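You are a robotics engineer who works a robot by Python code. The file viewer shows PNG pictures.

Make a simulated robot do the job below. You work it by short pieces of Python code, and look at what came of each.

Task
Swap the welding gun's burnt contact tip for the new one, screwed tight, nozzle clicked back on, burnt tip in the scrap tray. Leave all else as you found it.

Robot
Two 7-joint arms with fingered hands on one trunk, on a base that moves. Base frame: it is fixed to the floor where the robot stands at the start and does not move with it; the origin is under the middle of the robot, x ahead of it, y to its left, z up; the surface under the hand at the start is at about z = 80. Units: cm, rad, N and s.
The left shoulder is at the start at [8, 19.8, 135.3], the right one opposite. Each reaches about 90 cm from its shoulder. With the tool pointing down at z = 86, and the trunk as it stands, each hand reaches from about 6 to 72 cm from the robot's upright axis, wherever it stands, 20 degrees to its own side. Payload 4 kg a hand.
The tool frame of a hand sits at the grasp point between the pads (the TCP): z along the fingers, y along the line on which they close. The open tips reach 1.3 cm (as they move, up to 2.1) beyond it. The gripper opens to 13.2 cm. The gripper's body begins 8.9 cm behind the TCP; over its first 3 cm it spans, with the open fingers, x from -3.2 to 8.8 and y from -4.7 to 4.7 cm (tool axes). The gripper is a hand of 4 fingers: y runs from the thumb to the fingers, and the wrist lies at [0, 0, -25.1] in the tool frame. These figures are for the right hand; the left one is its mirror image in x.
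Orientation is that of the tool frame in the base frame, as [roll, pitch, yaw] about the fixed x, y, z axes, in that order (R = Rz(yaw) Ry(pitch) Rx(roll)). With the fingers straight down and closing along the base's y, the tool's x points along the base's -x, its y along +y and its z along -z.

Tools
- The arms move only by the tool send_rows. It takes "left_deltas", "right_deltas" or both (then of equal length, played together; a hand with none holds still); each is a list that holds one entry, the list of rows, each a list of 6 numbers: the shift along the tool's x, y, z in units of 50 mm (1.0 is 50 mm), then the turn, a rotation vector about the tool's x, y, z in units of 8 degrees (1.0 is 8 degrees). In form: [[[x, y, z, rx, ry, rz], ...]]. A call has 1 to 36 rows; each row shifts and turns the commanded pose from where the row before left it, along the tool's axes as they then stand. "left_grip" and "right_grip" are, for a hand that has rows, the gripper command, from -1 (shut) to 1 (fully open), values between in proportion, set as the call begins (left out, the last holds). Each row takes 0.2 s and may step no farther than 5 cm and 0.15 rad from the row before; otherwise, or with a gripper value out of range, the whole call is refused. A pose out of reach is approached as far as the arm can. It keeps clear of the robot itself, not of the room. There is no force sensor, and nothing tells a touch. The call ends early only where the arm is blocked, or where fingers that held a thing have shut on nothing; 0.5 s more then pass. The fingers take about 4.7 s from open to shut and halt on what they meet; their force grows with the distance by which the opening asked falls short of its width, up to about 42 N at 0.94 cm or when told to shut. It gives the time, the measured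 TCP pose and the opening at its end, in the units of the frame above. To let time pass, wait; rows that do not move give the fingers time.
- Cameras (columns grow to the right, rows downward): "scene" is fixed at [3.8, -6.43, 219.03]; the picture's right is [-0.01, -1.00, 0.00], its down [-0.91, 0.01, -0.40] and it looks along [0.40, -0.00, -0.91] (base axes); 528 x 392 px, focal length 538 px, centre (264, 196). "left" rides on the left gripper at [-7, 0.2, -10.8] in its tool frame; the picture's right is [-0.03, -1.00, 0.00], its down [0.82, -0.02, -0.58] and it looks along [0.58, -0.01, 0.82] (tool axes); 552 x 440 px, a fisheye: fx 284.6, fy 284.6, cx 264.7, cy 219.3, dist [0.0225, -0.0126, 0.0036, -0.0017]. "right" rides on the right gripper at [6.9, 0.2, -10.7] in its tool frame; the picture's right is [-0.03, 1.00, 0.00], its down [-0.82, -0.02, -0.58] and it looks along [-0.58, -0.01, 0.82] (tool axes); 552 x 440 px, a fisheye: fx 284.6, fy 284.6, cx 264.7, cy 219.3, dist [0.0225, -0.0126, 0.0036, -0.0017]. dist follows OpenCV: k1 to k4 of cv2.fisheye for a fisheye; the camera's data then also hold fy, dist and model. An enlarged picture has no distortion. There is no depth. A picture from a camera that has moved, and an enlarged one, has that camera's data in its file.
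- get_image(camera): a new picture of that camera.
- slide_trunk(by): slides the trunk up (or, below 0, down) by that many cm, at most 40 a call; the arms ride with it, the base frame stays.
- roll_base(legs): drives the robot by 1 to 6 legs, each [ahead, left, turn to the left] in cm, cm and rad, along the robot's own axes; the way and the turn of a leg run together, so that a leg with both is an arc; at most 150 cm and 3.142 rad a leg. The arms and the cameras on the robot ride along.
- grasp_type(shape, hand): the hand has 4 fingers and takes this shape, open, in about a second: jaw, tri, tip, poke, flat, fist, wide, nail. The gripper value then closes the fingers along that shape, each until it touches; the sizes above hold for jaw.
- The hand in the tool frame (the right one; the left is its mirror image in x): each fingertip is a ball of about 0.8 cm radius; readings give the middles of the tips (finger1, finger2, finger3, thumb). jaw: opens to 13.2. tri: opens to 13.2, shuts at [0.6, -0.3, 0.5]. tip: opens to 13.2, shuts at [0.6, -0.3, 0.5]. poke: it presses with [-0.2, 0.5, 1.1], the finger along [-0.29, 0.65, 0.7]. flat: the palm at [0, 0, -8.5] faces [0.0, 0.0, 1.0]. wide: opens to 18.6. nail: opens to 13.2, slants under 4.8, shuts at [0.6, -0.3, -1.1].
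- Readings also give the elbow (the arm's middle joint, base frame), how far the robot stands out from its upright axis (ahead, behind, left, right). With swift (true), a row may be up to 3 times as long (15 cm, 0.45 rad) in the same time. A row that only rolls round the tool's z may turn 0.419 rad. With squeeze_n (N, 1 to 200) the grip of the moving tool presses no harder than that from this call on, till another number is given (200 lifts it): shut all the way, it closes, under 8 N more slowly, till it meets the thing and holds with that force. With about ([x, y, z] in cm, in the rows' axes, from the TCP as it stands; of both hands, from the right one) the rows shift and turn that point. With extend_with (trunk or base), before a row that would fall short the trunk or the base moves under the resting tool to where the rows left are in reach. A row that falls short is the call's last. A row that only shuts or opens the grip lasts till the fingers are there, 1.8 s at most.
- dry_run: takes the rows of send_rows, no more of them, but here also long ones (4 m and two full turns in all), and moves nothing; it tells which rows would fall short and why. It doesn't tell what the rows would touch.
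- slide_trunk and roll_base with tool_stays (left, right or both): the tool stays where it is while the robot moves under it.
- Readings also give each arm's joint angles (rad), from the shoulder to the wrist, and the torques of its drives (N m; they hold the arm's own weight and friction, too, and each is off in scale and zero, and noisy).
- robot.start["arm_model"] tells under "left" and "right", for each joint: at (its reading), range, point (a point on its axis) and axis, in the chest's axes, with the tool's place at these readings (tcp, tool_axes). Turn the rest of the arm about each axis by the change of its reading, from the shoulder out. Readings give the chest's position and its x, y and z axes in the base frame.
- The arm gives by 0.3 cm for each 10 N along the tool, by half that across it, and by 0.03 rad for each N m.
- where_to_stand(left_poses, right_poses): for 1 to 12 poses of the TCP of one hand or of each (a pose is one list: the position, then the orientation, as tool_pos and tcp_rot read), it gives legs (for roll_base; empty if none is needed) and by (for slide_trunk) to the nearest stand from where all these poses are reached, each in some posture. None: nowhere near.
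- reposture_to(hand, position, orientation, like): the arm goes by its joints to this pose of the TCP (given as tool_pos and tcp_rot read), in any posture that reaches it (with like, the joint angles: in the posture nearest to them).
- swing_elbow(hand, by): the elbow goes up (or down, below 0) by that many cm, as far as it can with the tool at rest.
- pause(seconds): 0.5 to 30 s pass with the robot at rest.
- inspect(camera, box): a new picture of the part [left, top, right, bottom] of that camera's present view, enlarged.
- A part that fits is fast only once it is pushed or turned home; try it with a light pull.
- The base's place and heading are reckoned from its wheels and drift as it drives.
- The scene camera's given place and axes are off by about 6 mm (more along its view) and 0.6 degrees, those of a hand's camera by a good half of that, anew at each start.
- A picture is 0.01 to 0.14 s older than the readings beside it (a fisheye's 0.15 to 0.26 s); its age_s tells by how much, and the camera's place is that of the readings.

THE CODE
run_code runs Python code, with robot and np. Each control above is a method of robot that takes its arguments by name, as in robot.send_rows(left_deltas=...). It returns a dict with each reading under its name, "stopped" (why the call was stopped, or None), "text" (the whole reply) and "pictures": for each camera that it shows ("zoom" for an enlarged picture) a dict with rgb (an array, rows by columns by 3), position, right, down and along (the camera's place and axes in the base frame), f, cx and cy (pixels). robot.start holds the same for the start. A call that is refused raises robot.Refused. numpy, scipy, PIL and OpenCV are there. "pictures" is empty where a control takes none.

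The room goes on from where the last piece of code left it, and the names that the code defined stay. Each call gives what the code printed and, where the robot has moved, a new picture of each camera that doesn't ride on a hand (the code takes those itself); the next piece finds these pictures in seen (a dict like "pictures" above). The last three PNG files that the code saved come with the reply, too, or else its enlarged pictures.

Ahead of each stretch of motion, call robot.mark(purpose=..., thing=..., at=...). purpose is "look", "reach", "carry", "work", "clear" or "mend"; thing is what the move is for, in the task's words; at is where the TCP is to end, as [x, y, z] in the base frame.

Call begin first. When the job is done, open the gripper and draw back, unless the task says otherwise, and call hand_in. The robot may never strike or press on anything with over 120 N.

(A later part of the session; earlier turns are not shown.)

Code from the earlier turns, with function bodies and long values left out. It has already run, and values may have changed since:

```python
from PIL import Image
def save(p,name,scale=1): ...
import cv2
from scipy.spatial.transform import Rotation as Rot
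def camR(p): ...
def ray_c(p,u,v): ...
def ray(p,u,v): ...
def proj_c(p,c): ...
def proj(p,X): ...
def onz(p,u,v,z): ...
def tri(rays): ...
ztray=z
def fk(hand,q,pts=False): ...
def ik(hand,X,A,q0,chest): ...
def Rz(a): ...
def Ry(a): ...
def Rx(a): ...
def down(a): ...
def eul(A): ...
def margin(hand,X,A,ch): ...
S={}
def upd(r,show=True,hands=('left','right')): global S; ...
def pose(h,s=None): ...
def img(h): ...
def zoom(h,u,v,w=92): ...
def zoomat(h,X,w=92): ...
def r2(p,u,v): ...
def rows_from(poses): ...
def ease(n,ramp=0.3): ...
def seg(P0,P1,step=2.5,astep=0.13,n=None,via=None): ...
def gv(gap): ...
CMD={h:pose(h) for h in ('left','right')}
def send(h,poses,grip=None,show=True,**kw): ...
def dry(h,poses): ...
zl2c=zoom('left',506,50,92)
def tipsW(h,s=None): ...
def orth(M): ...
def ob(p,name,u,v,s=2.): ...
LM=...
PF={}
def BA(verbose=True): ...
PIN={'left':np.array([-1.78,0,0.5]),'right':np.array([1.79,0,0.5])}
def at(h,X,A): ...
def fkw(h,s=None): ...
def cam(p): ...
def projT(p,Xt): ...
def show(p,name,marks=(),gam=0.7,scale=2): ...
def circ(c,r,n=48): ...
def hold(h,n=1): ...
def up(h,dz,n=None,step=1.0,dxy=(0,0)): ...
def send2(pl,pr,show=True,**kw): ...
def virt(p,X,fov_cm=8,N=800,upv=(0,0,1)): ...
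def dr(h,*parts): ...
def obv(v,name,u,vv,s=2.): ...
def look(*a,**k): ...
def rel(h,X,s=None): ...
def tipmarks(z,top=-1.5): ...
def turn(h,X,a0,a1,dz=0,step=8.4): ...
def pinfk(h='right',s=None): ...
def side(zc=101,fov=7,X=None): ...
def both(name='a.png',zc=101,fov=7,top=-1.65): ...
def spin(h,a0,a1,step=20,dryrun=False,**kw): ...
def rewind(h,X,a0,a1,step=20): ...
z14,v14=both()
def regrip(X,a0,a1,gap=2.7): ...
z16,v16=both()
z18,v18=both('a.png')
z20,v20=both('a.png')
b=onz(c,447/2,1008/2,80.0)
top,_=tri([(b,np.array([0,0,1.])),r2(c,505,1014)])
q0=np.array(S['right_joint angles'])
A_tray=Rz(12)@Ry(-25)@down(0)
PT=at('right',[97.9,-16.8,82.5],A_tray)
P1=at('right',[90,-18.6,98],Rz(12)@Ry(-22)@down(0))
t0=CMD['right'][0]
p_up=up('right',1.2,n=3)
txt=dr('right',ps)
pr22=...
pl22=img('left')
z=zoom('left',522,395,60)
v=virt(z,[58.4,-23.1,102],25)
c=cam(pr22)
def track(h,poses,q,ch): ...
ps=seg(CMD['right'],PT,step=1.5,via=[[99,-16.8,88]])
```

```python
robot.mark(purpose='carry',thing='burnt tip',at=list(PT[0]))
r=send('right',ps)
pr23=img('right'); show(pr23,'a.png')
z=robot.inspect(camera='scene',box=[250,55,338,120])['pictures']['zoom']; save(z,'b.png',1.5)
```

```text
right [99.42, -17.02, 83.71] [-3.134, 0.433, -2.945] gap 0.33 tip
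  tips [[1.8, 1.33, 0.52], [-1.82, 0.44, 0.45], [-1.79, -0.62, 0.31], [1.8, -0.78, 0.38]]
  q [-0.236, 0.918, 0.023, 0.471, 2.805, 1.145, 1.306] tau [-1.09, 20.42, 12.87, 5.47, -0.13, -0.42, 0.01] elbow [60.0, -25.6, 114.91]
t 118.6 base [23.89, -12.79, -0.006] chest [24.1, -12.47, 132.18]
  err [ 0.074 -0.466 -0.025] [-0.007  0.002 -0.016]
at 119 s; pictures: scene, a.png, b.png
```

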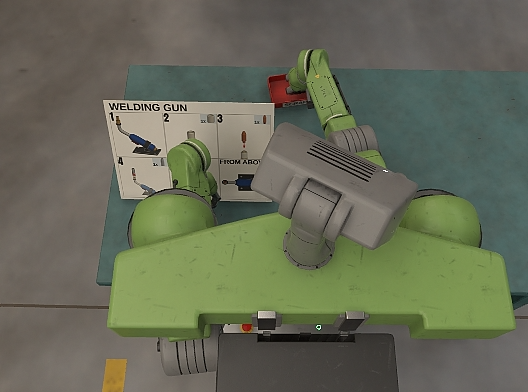

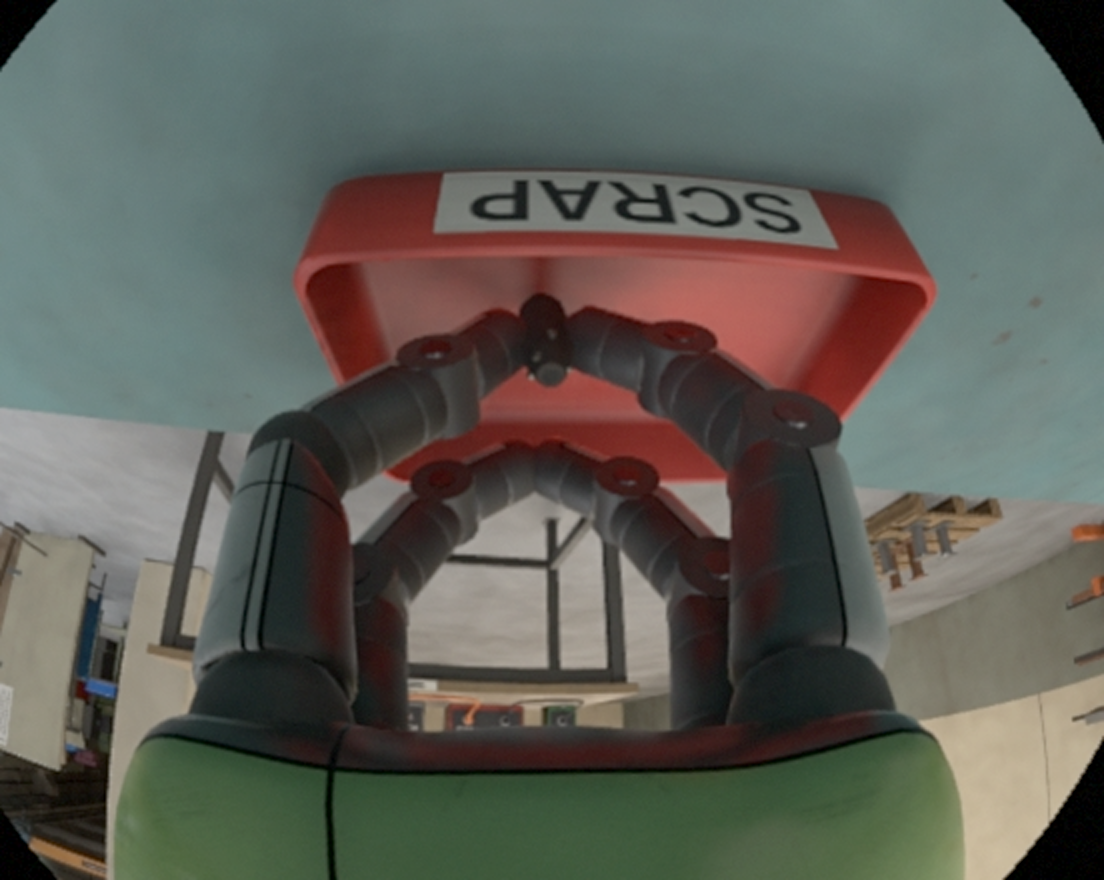

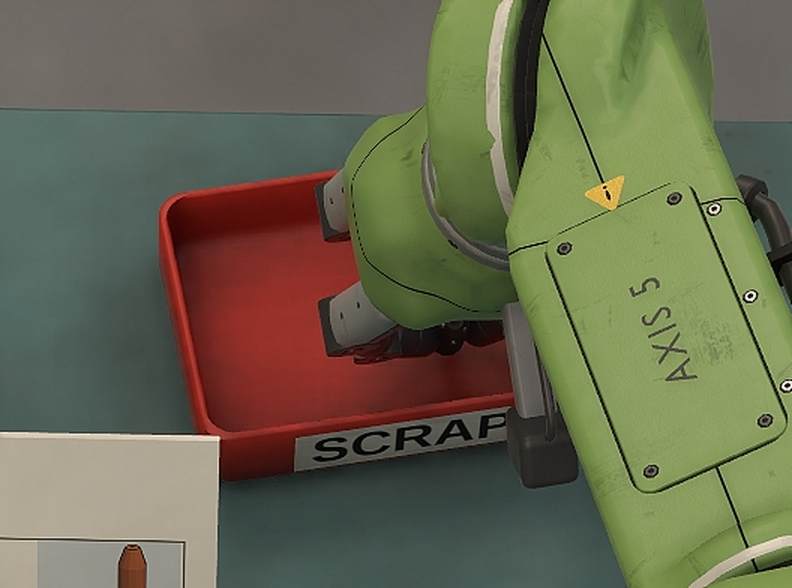

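```python
robot.mark(purpose='clear',thing='burnt tip',at=list(PT[0]+[0,0,10.5]))
r=send('right',hold('right'),grip=gv(3.0),show=False)
r=upd(robot.slide_trunk(by=10.5))
for h in CMD: CMD[h]=(CMD[h][0]+[0,0,10.5],CMD[h][1]); print(h,pose(h)[0]-CMD[h][0])
z=zoomat('right',[99,-15,81],230); show(z,'a.png',scale=1)
PN=at('right',LM['tip']+[0,0,3.3],down(225))
def seg_yaw(P0,P1,a0,a1,via,step=3,astep=8.3,n=None,tiltfrac=0.6):
    # position on a Bezier curve, yaw unwrapped, tilt blended out
    T0=Rot.from_matrix(P0[1]@down(a0).T).as_rotvec(); T1=Rot.from_matrix(P1[1]@down(a1).T).as_rotvec()
    pp=seg((P0[0],P0[1]),(P1[0],P0[1]),n=n,via=via); ss=ease(n,0.1); out=[]
    for (p,_),s in zip(pp,ss):
        w=min(1,s/tiltfrac); out.append((p,Rot.from_rotvec(T0*(1-w)+T1*w).as_matrix()@down(a0+(a1-a0)*s)))
    return out
ps=seg_yaw(CMD['right'],PN,12,225,[[80,-21,104],[62,-16,108],[50,-4,102]],n=34)
print(dr('right',ps)); rows=np.array(rows_from(ps)); print(np.linalg.norm(rows[:,:3],axis=1).max()*5,np.linalg.norm(rows[:,3:],axis=1).max()*8)
T=track('right',ps,np.array(S['right_joint angles']),np.array([24.05,-12.5,142.6]))
print(np.c_[np.array([p for p,_ in ps]),T][::2].round(2))
```

```text
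left [58.94, 9.87, 98.35] [-3.135, -0.006, -2.613] gap 1.34 tri
  tips [[-1.79, 1.66, 0.37], [1.75, 0.41, 0.33], [1.74, -0.35, 0.48], [-1.81, -1.59, 0.4]]
  q [0.11, -0.995, 1.443, 1.368, 2.314, 2.288, -1.977] tau [1.03, 2.03, 10.26, 6.17, 0.03, -0.17, 0.21] elbow [28.46, 6.99, 119.57]
right [99.44, -17.01, 94.12] [-3.134, 0.433, -2.945] gap 2.96 tip
  tips [[1.82, 2.27, 0.49], [-1.76, 2.33, 0.45], [-1.73, -2.1, 0.52], [1.85, -2.23, 0.47]]
  q [-0.236, 0.901, 0.038, 0.487, 2.8, 1.162, 1.299] tau [-0.89, 21.01, 12.51, 4.65, 0.01, -0.58, 0.11] elbow [59.42, -25.7, 125.07]
t 122.0 base [23.89, -12.79, -0.006] chest [24.16, -12.33, 142.43]
left [-0.06 -0.13 -0.15]
right [ 0.094 -0.456 -0.115]
every row is in reach
2.555965301104953 7.081665321996373
[[ 99.35 -16.55  94.23  -0.23   0.93   0.01   0.46   2.82   1.14   1.29   0.    60.23 -25.5  125.57]
 [ 98.91 -16.65  94.46  -0.23   0.89   0.05   0.49   2.81   1.19   1.2    0.    59.89 -25.58 125.14]
 [ 97.58 -16.93  95.11  -0.23   0.81   0.15   0.54   2.77   1.31   0.94   0.    59.08 -25.77 124.31]
 [ 95.35 -17.33  96.17  -0.23   0.67   0.3    0.62   2.7    1.49   0.64   0.    57.55 -26.08 123.02]
 [ 92.16 -17.73  97.59  -0.24   0.51   0.47   0.71   2.62   1.68   0.32   0.    55.36 -26.46 121.65]
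 [ 87.98 -17.99  99.26  -0.25   0.32   0.67   0.8    2.53   1.89  -0.     0.    52.57 -26.84 120.52]
 [ 83.15 -17.89 100.92  -0.28   0.13   0.87   0.87   2.43   2.07  -0.32   0.    49.44 -27.16 119.93]
 [ 78.25 -17.35 102.25  -0.32  -0.06   1.06   0.92   2.33   2.23  -0.61   0.    46.34 -27.42 119.95]
 [ 73.32 -16.35 103.17  -0.37  -0.23   1.24   0.94   2.25   2.35  -0.88   0.    43.29 -27.7  120.4 ]
 [ 68.44 -14.91 103.58  -0.45  -0.4    1.39   0.95   2.2    2.43  -1.1    0.    40.42 -28.06 121.02]
 [ 63.68 -13.07 103.33  -0.54  -0.54   1.5    0.96   2.18   2.47  -1.28   0.    38.   -28.49 121.54]
 [ 59.19 -10.9  102.27  -0.66  -0.67   1.52   1.05   2.21   2.43  -1.37   0.    35.47 -29.38 121.11]
 [ 55.17  -8.61 100.13  -0.79  -0.73   1.48   1.11   2.27   2.35  -1.43   0.    33.86 -30.17 120.28]
 [ 52.36  -6.85  97.1   -0.89  -0.74   1.41   1.12   2.34   2.24  -1.5    0.    33.14 -30.63 119.26]
 [ 50.98  -6.05  93.99  -0.94  -0.72   1.34   1.09   2.42   2.12  -1.62   0.    32.86 -30.85 118.42]
 [ 50.54  -5.95  91.54  -0.95  -0.71   1.3    1.06   2.47   2.02  -1.79   0.    32.75 -30.97 117.92]
 [ 50.48  -6.09  90.04  -0.95  -0.7    1.28   1.03   2.5    1.96  -1.97   0.    32.71 -31.02 117.71]
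 [ 50.49  -6.17  89.55  -0.95  -0.7    1.27   1.02   2.51   1.94  -2.04   0.    32.7  -31.04 117.65]]
at 122 s; pictures: scene, a.png
```

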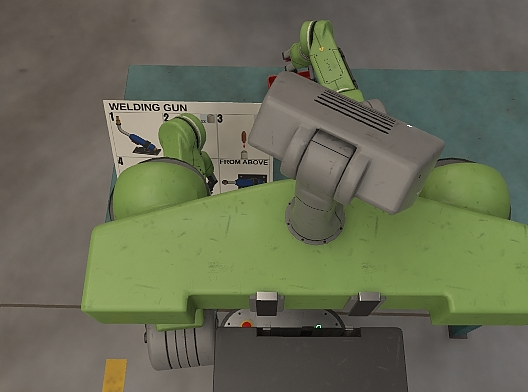

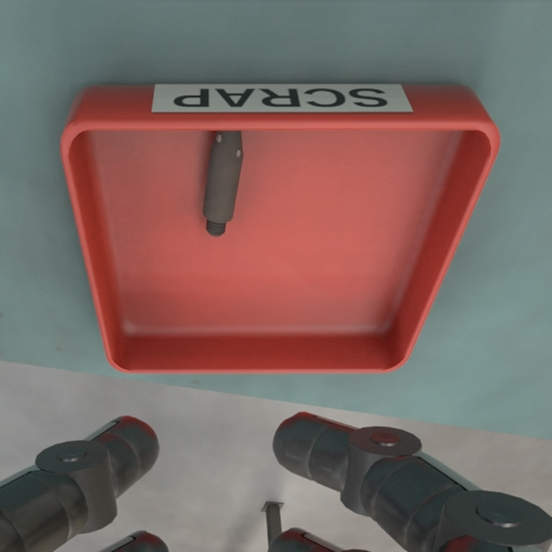

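```python
PN=at('right',LM['tip']+[0.05,-0.1,3.0],down(180))
ps=seg_yaw(CMD['right'],PN,12,180,[[80,-23,104],[62,-17,108],[50,-3,102]],n=28)
txt=dr('right',ps); print(txt); rows=np.array(rows_from(ps)); print(np.linalg.norm(rows[:,:3],axis=1).max()*5,np.linalg.norm(rows[:,3:],axis=1).max()*8)
robot.mark(purpose='reach',thing='new contact tip',at=list(PN[0]))
if txt.startswith('every'):
    r=send('right',ps); print(pinfk())
    zr24=zoom('right',266,150,120); show(zr24,'a.png',[proj(cam(zr24),[LM[k] for k in ('tip','bNR','bNL','bFR','bFL')])])
    v24=look('left',LM['tip'],9); show(v24,'b.png',scale=1)
```

```text
every row is in reach
3.1703366773292614 6.8645307674889695
right [50.25, -4.63, 88.96] [3.136, -0.006, -0.021] gap 2.96 tip
  tips [[1.82, 2.27, 0.49], [-1.76, 2.33, 0.45], [-1.73, -2.1, 0.52], [1.85, -2.23, 0.47]]
  q [-0.993, -0.536, 1.025, 1.161, 2.457, 2.025, -1.239] tau [-1.0, 6.41, 10.87, 4.84, 0.02, -0.16, -0.02] elbow [33.35, -30.29, 115.43]
t 128.7 base [23.89, -12.79, -0.006] chest [23.87, -12.48, 142.93]
  err [ 0.207  0.316 -0.286] [-0.006 -0.006 -0.021]
[52.093 -4.76  88.593]
at 129 s; pictures: scene, a.png, b.png
```

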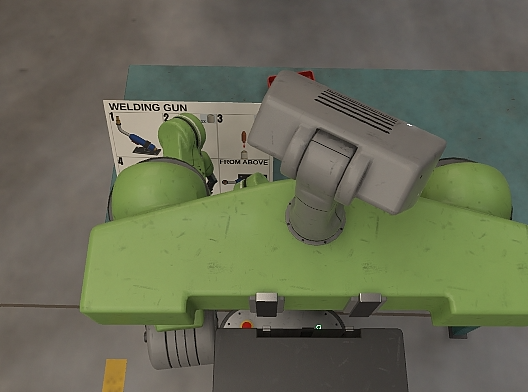

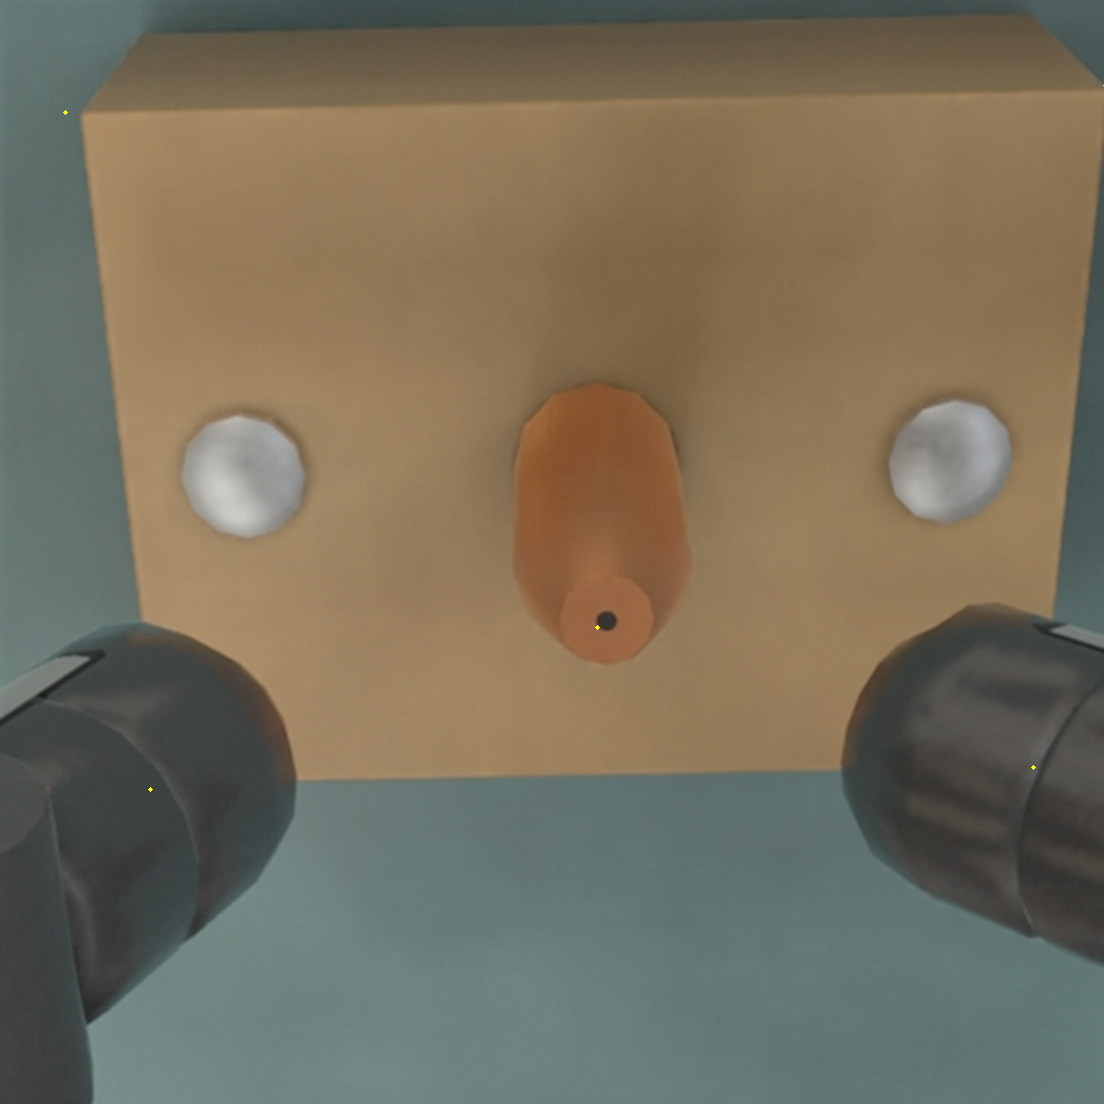

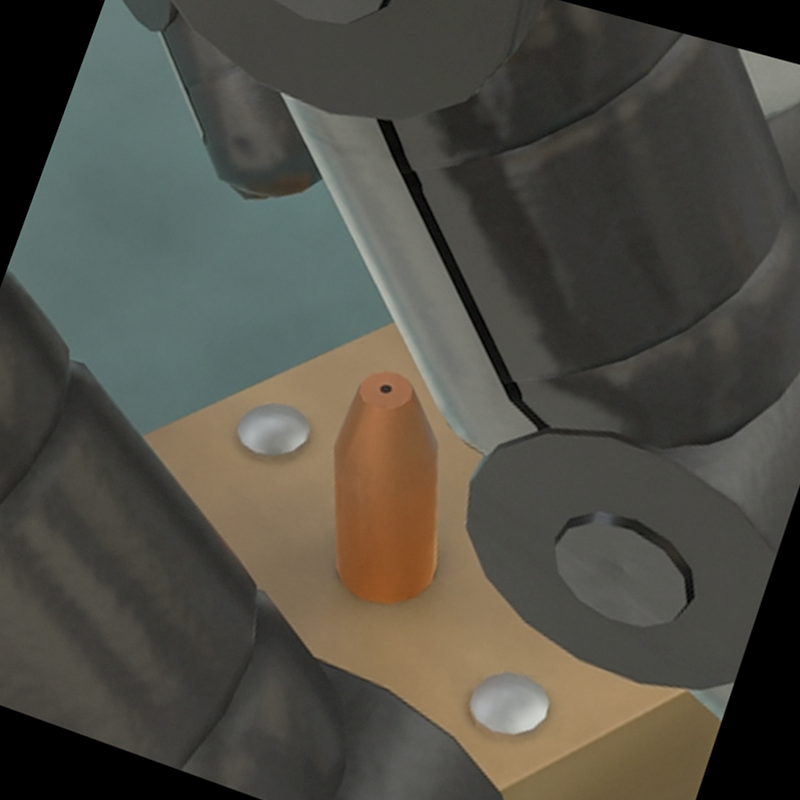

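```python
ob(zr24,'tip',607,621);ob(zr24,'bFL',82,114);ob(zr24,'bsR',951,461,4)
obv(v24,'tip',386,389)
# free-standing views of the gun from the right hand (800 px panels -> 1104 px)
k=1104/800
for z,(nb_,fl,nr) in ((z14,((424,152),(727,198),(584,716))),(z16,((410,166),(749,168),(663,698))),(z18,((423,158),(760,165),(672,695))),(z20,((423,155),(758,167),(670,694)))):
    ob(z,'FL',fl[0]*k,fl[1]*k,3);ob(z,'NR',nr[0]*k,nr[1]*k,3);ob(z,'nb',nb_[0]*k,nb_[1]*k,6)
BA()
e=rel('right',LM['tip']); print(e, rel('right',LM['tip']-[0,0,3]))
E=Rot.from_rotvec([-0.005,-0.003,-0.017]).as_matrix()
tfit,Afit=PF[('right',id(S))]; print(tfit,Rot.from_matrix(Afit@CMD['right'][1].T).as_rotvec())
CMD['right']=(tfit,E@CMD['right'][1])
XN=LM['tip']-[0,0,1.55]
PIN['right']=np.array([1.84,0.07,0.5])
GN=at('right',XN,down(180))
robot.mark(purpose='reach',thing='new contact tip',at=list(GN[0]))
r=send('right',seg(CMD['right'],GN,step=1.0,via=[GN[0]+[0,0,3.2]])); print(pinfk(),XN)
zr25=zoom('right',266,170,120); show(zr25,'a.png',tipmarks(zr25,-1.55)[:2])
v25=look('left',LM['tip']-[0,0,1.5],7); show(v25,'b.png',scale=1)
```

```text
cost 62.0 mountL [ 0.071  0.206  0.273  0.002 -0.003 -0.003] +- [0.054 0.039 0.071] 
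 mountR [ 0.408 -0.192 -0.38   0.006 -0.001 -0.003] +- [0.058 0.037 0.078]
FL [ 61.423 -30.666  80.534] +- [0.039 0.042 0.11 ]
nb [ 58.445 -23.208  95.322] +- [0.036 0.049 0.119]
nt [ 58.443 -23.205 103.145] +- [0.037 0.05  0.086]
bt [ 58.44  -23.211 102.85 ] +- [0.036 0.051 0.088]
tip [51.864 -4.968 85.728] +- [0.057 0.049 0.099]
bNR [49.337 -8.367 82.698] +- [0.071 0.056 0.122]
big [('left', 5.0, 'nb', [2.8, 0.7]), ('right', 30.2, 'NR', [-2.2, 0.1]), ('right', 50.8, 'NR', [6.8, -0.0]), ('right', 50.8, 'nb', [-3.3, 1.0])]
last d [[-0.014 -0.001 -0.004  0.    -0.     0.   ]
 [ 0.007 -0.004  0.026 -0.    -0.001  0.001]]
[1.603 0.274 3.293] [1.584 0.258 6.293]
[50.248 -4.642 89.009] [-0.006 -0.006 -0.021]
right [50.13, -4.78, 84.79] [3.142, -0.004, -0.003] gap 2.96 tip
  tips [[1.82, 2.27, 0.49], [-1.76, 2.33, 0.45], [-1.73, -2.1, 0.52], [1.85, -2.23, 0.47]]
  q [-0.99, -0.478, 0.904, 1.119, 2.541, 1.873, -1.182] tau [-1.67, 6.59, 10.12, 4.69, -0.08, -0.17, 0.13] elbow [33.36, -30.1, 114.18]
t 130.3 base [23.89, -12.79, -0.006] chest [23.87, -12.5, 142.93]
  err [0.106 0.118 0.112] [ 0.    -0.004 -0.003]
[51.898 -4.931 84.229] [51.864 -4.968 84.178]
at 130 s; pictures: scene, a.png, b.png
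```

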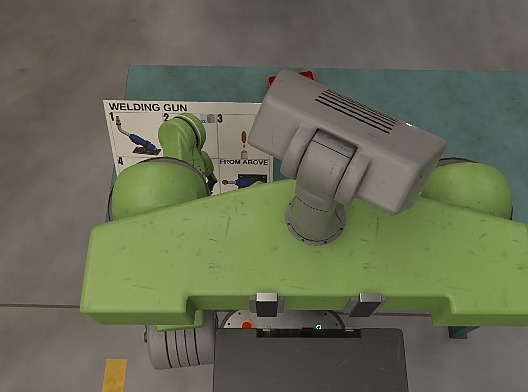

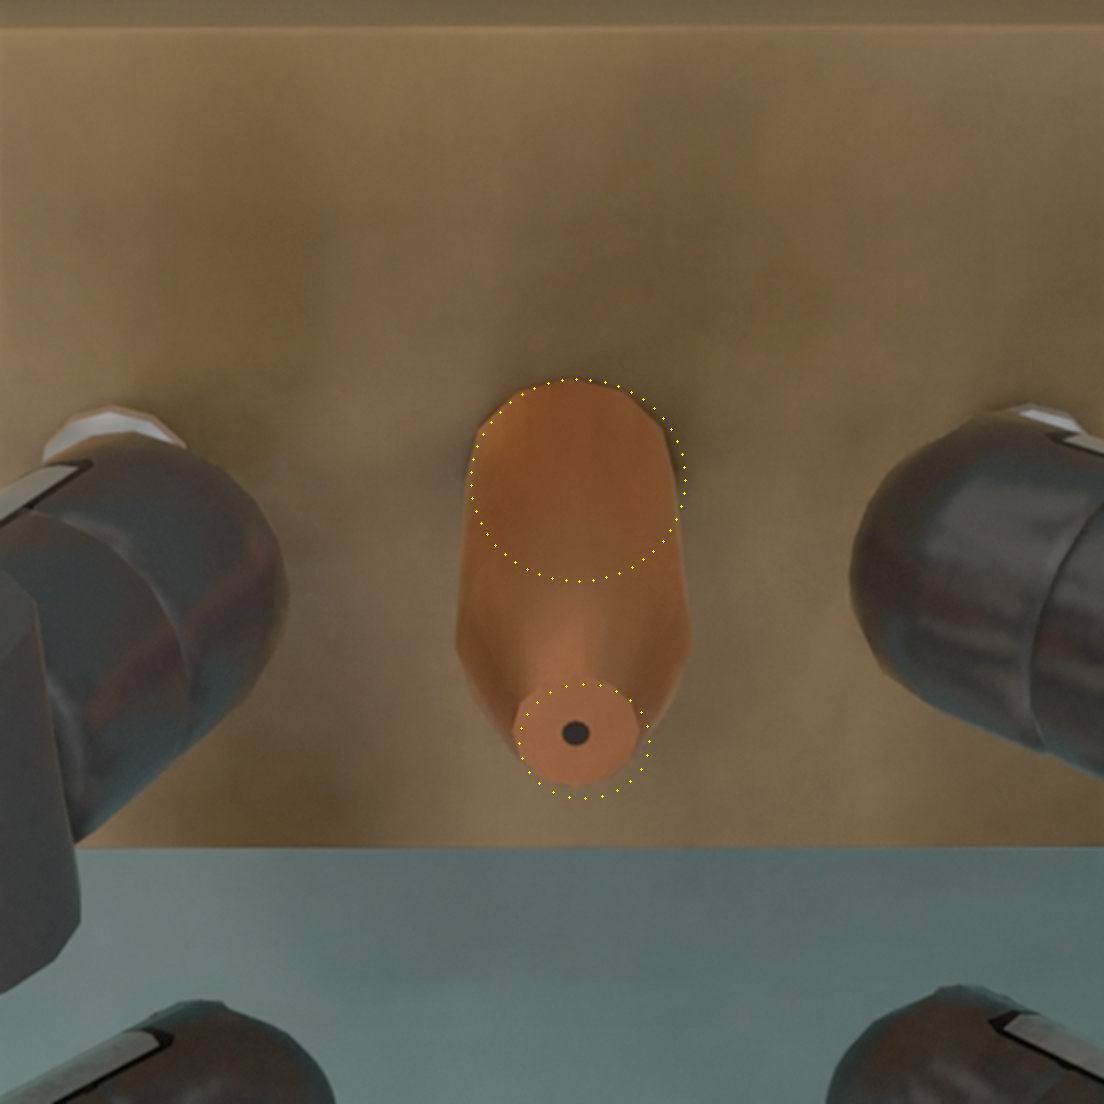

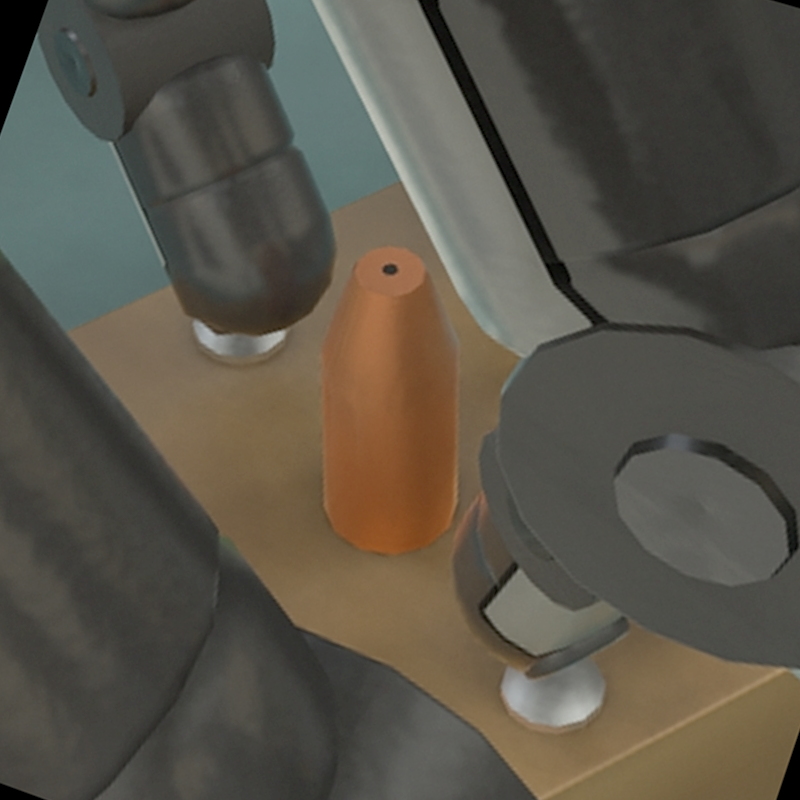

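```python
r=send('right',hold('right'),grip=-1,squeeze_n=20,show=False); print(S['right_fingertips'],S['right_finger_gap'])
zr26=zoom('right',266,170,120)
robot.mark(purpose='carry',thing='new contact tip',at=list(GN[0]+[0,0,1.2]))
r=send('right',up('right',1.2,n=5)); print(pinfk())
zr27=zoom('right',266,170,120)
def pair(a,b,name):
    Image.fromarray(np.hstack([cv2.resize(x,(800,800),interpolation=cv2.INTER_AREA) for x in (a,b)])).save(name)
pair(show(zr26,None,tipmarks(zr26,-1.55)[:2]),show(zr27,None,tipmarks(zr27,-1.55)[:2]),'a.png')
v27=look('left',LM['tip']-[0,0,1.5],7); show(v27,'b.png',scale=1)
```

```text
[[1.74, 1.19, 0.42], [-1.86, 0.5, 0.45], [-1.77, -0.55, 0.34], [1.79, -1.06, 0.38]] 0.61
right [50.09, -5.09, 85.78] [3.142, -0.004, -0.003] gap 0.61 tip
  tips [[1.74, 1.19, 0.42], [-1.86, 0.5, 0.45], [-1.77, -0.55, 0.34], [1.79, -1.06, 0.38]]
  q [-0.988, -0.501, 0.935, 1.14, 2.522, 1.911, -1.203] tau [-1.4, 7.32, 10.28, 4.99, -0.09, -0.07, 0.06] elbow [32.98, -30.14, 114.24]
t 133.8 base [23.89, -12.79, -0.006] chest [23.86, -12.49, 142.93]
  err [ 0.066 -0.192 -0.098] [ 0.    -0.004 -0.003]
[51.921 -5.026 85.378]
at 134 s; pictures: scene, a.png, b.png
```

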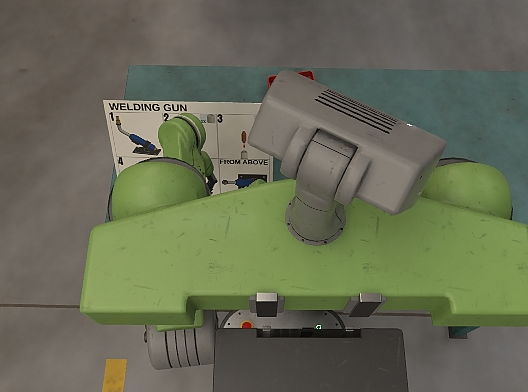

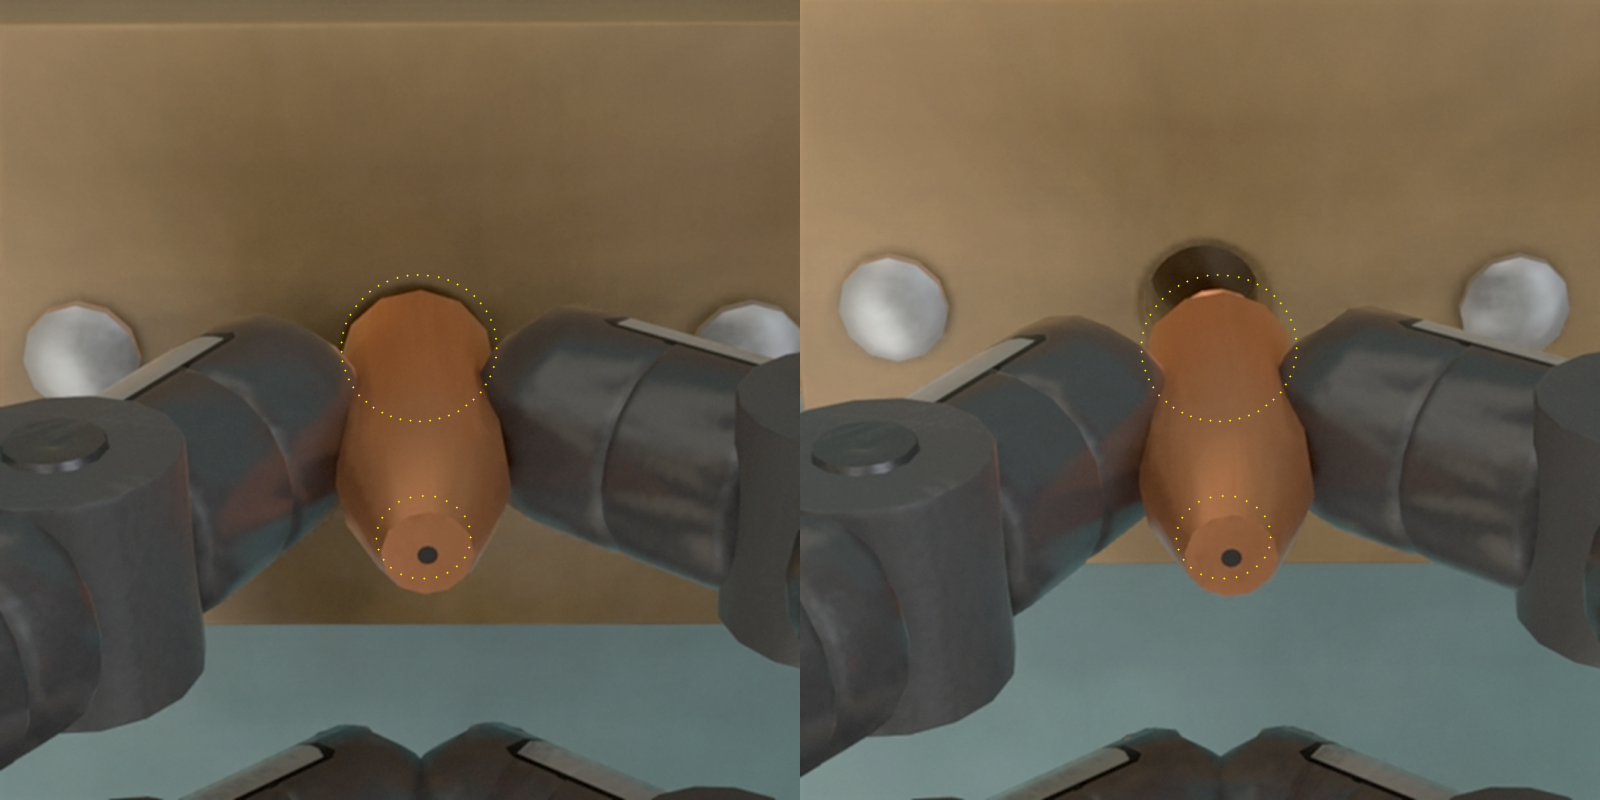

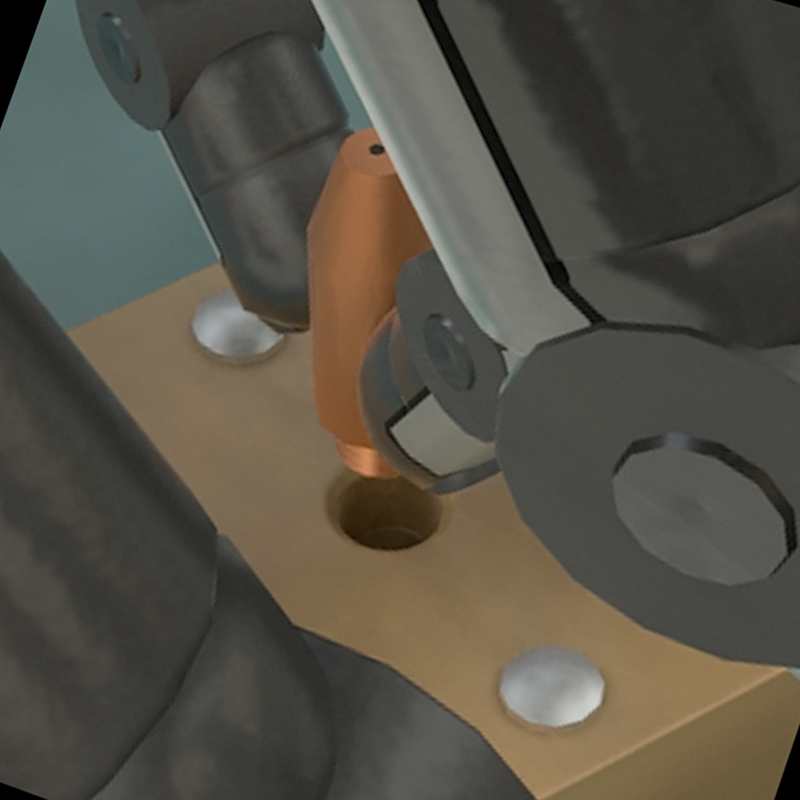

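```python
XH=np.array([58.45,-23.15,102.6])
PH=at('right',XH,down(212))
ps=seg_yaw(CMD['right'],PH,180,212,[[50,-5,103],[54,-14,107],PH[0]+[0,0,5]],n=20)
print(np.array([p for p,_ in ps]).round(1).tolist())
txt=dr('right',ps); print(txt)
robot.mark(purpose='carry',thing='new contact tip',at=list(PH[0]-[0,0,0.9]))
if txt.startswith('every'):
    r=send('right',ps); print(pinfk())
    zr28=zoom('right',272,160,92); show(zr28,'a.png')
    v28=side(101.3,6.5); show(v28,'b.png',scale=1)
```

```text
[[50.0, -4.9, 85.9], [50.0, -4.9, 86.1], [50.0, -4.9, 86.7], [50.0, -5.0, 87.7], [50.1, -5.1, 89.2], [50.2, -5.3, 91.0], [50.3, -5.7, 93.2], [50.6, -6.4, 95.6], [51.0, -7.4, 97.8], [51.5, -8.6, 99.9], [52.1, -10.2, 101.7], [52.8, -12.0, 103.3], [53.5, -14.0, 104.5], [54.3, -16.2, 105.4], [55.1, -18.4, 106.0], [55.8, -20.6, 106.0], [56.3, -22.3, 105.6], [56.7, -23.5, 104.8], [56.8, -24.0, 103.9], [56.9, -24.1, 103.3], [56.9, -24.1, 103.1]]
every row is in reach
right [56.82, -24.18, 102.95] [3.141, -0.004, 0.558] gap 0.61 tip
  tips [[1.74, 1.19, 0.42], [-1.86, 0.5, 0.45], [-1.77, -0.55, 0.34], [1.79, -1.06, 0.38]]
  q [-0.318, -0.993, 1.454, 1.492, 2.128, 2.539, -2.833] tau [-1.94, 3.29, 10.31, 4.45, -0.05, -0.06, 0.14] elbow [28.41, -33.46, 120.2]
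t 138.3 base [23.89, -12.79, -0.006] chest [23.95, -12.42, 142.74]
  err [-0.032 -0.114 -0.15 ] [ 0.002 -0.004 -0.001]
[ 58.49  -23.176 102.576]
at 138 s; pictures: scene, a.png, b.png
```

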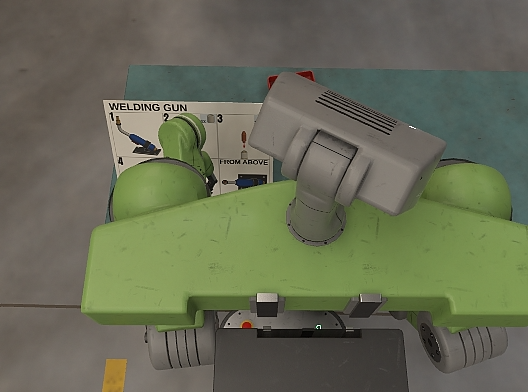

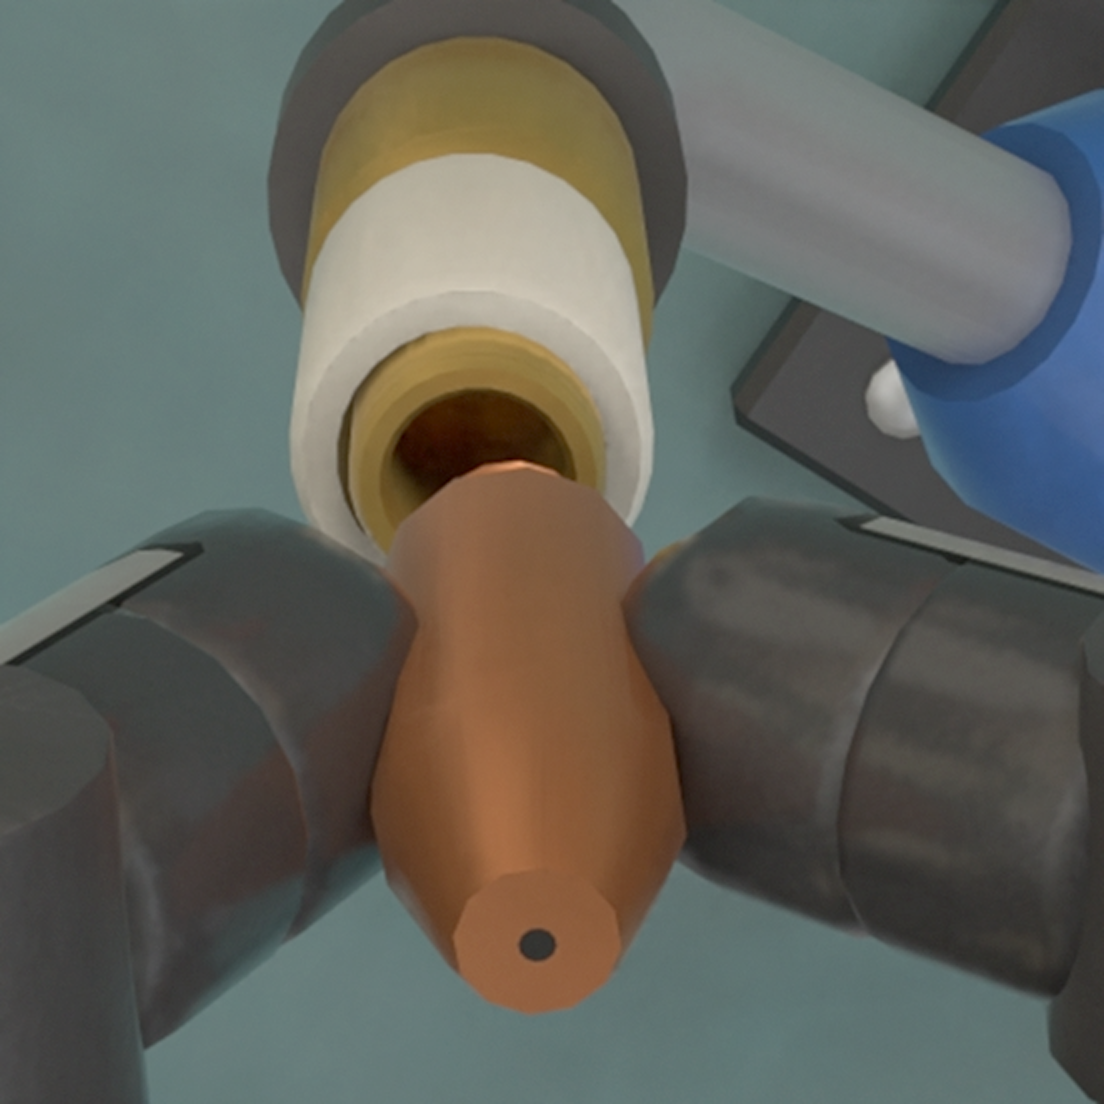

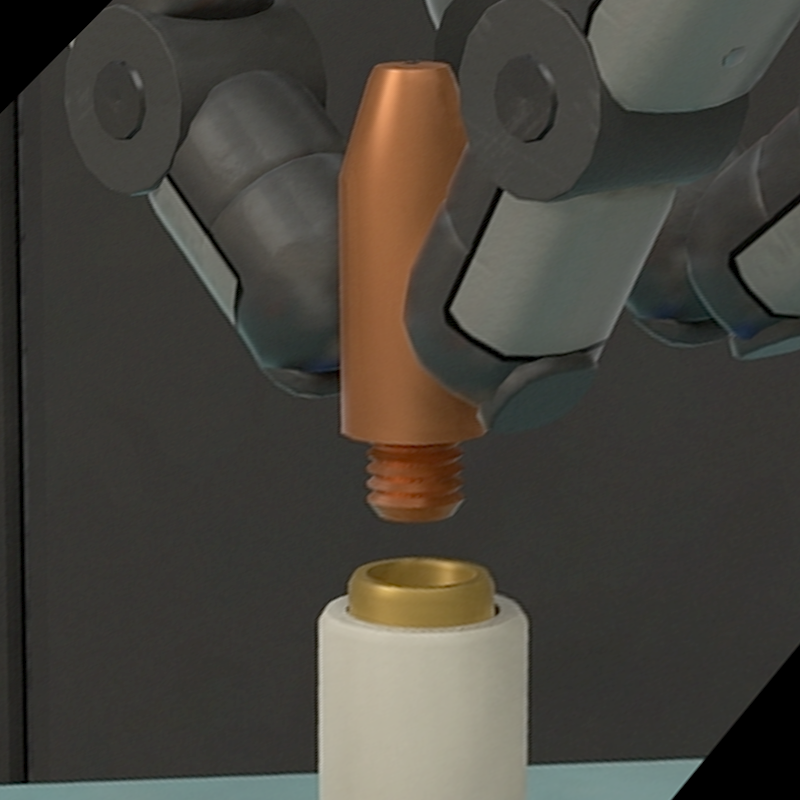

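```python
r=send('right',up('right',-0.35,n=3,dxy=(-0.02,0.18))); print(pinfk())
def both2(name='a.png',zc=101.3,fov=6.5):
    z=zoom('right',272,160,92); v=side(zc,fov); pair(show(z,None),show(v,None,scale=1),name); return z,v
z29,v29=both2()
```

```text
right [56.99, -24.08, 102.77] [3.141, -0.004, 0.558] gap 0.61 tip
  tips [[1.74, 1.19, 0.42], [-1.86, 0.5, 0.45], [-1.77, -0.55, 0.34], [1.79, -1.06, 0.38]]
  q [-0.323, -0.984, 1.445, 1.489, 2.131, 2.534, -2.822] tau [-0.93, 3.72, 10.57, 4.7, 0.01, -0.11, 0.02] elbow [28.35, -33.31, 119.72]
t 139.4 base [23.89, -12.79, -0.006] chest [23.97, -12.41, 142.74]
  err [ 0.158 -0.194  0.02 ] [ 0.002 -0.004 -0.001]
[ 58.542 -23.048 102.359]
at 139 s; pictures: scene, a.png
```

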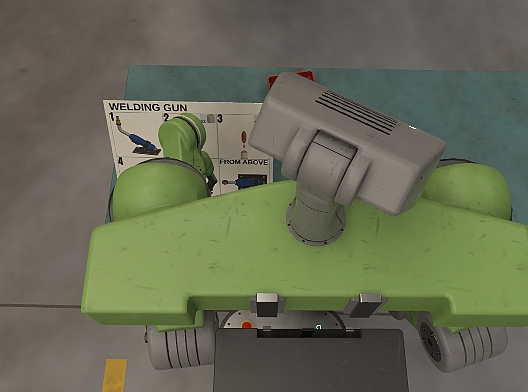

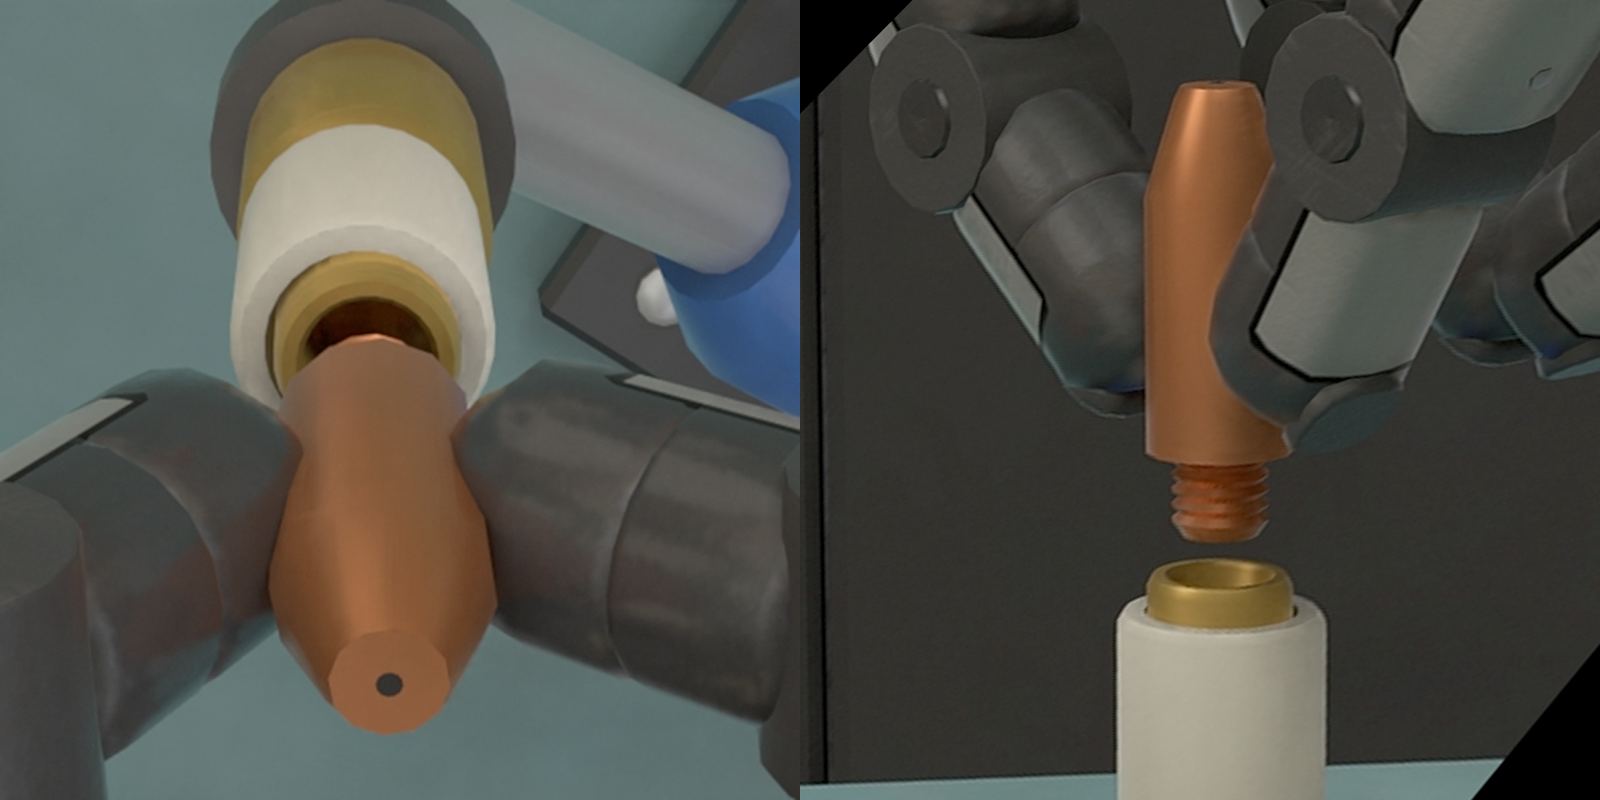

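```python
r=send('right',up('right',-0.66,n=4,dxy=(0.0,0.03))); print(pinfk())
z30,v30=both2()
```

```text
right [57.0, -24.04, 102.22] [3.141, -0.007, 0.559] gap 0.59 tip
  tips [[1.8, 1.04, 0.42], [-1.86, 0.5, 0.45], [-1.77, -0.55, 0.34], [1.79, -1.06, 0.38]]
  q [-0.323, -0.972, 1.415, 1.499, 2.15, 2.512, -2.805] tau [-1.15, 3.06, 8.93, 4.28, 0.14, -0.25, 0.02] elbow [28.47, -33.2, 119.64]
t 140.7 base [23.88, -12.79, -0.006] chest [23.85, -12.5, 142.72]
  err [ 0.168 -0.184  0.13 ] [ 0.003 -0.006  0.   ]
[ 58.518 -23.009 101.749]
at 141 s; pictures: scene, a.png
```

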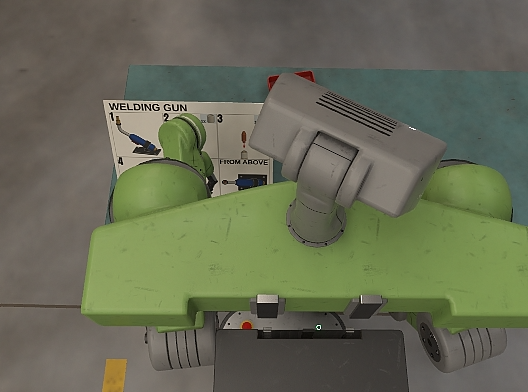

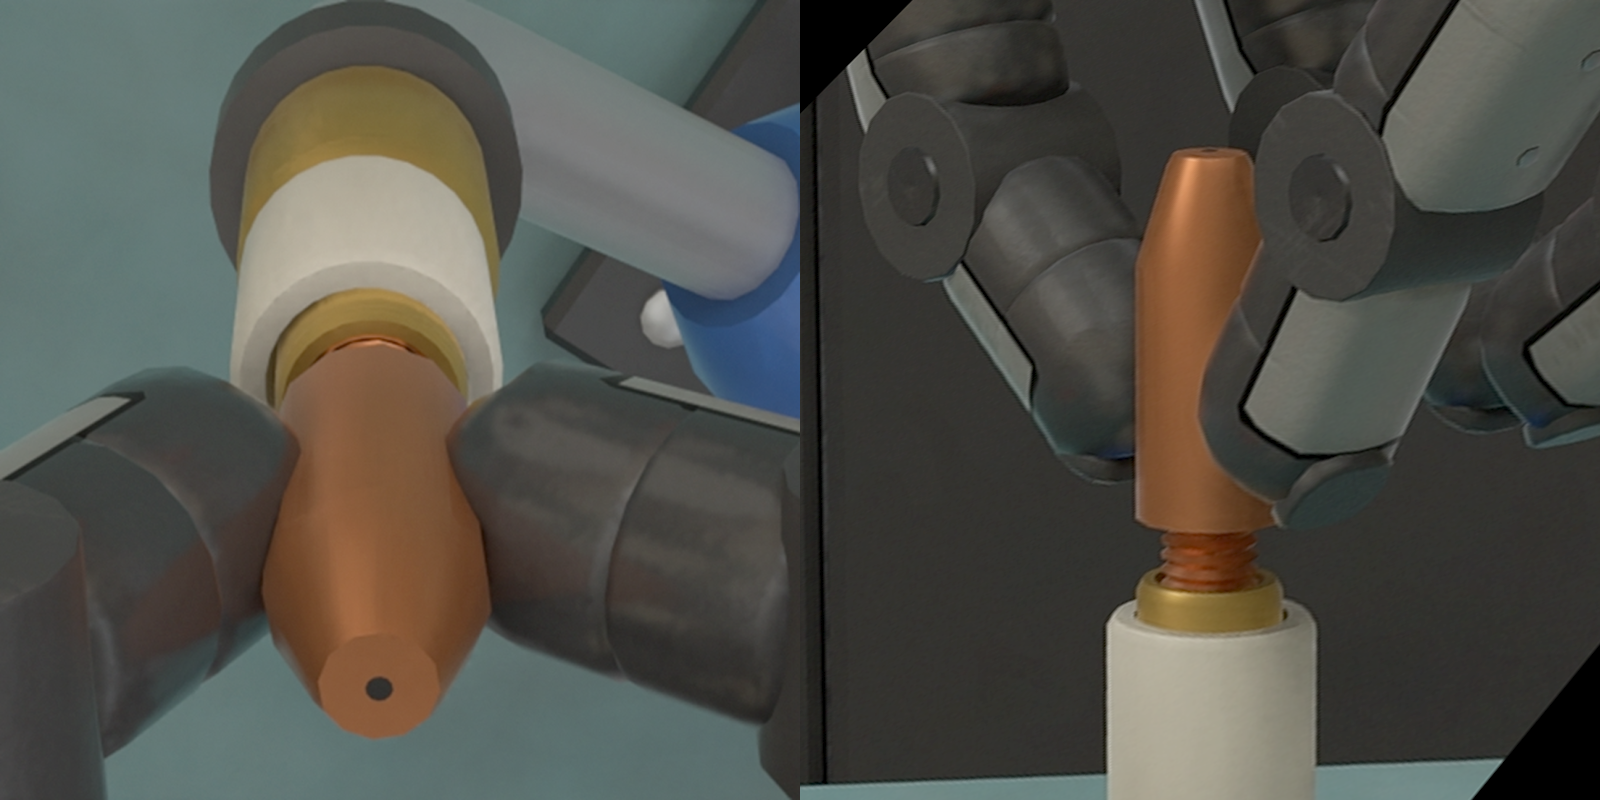

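```python
t,A=CMD['right']; PIN['right']=np.array([1.81,0.07,0.5]); print(t+A@PIN['right'])
XR=np.array([58.43,-23.0,(t+A@PIN['right'])[2]])
ps=turn('right',XR,212,-120,dz=-0.14,step=10); ps[0]=CMD['right']; txt=dr('right',ps); print(len(ps),txt)
robot.mark(purpose='work',thing='new contact tip',at=list(ps[-1][0]))
if txt.startswith('every'):
    r=send('right',ps,swift=True); print(pinfk()); XR[2]-=0.14
    z31,v31=both2()
```

```text
[ 58.405 -22.956 101.59 ]
36 every row is in reach
right [57.46, -24.59, 102.09] [-3.14, -0.007, 1.054] gap 0.56 tip
  tips [[1.83, 1.31, 0.39], [-1.86, 0.5, 0.45], [-1.77, -0.55, 0.34], [1.79, -1.06, 0.38]]
  q [-0.286, -0.716, 1.073, 1.71, 1.836, 2.882, 2.628] tau [-1.27, 4.43, 8.11, 3.73, -0.08, -0.37, 0.18] elbow [30.21, -32.44, 115.82]
t 148.2 base [23.89, -12.79, -0.006] chest [23.94, -12.42, 143.04]
  err [-0.004 -0.057  0.14 ] [ 0.007 -0.002  0.007]
[ 58.411 -23.072 101.662]
at 148 s; pictures: scene, a.png
```

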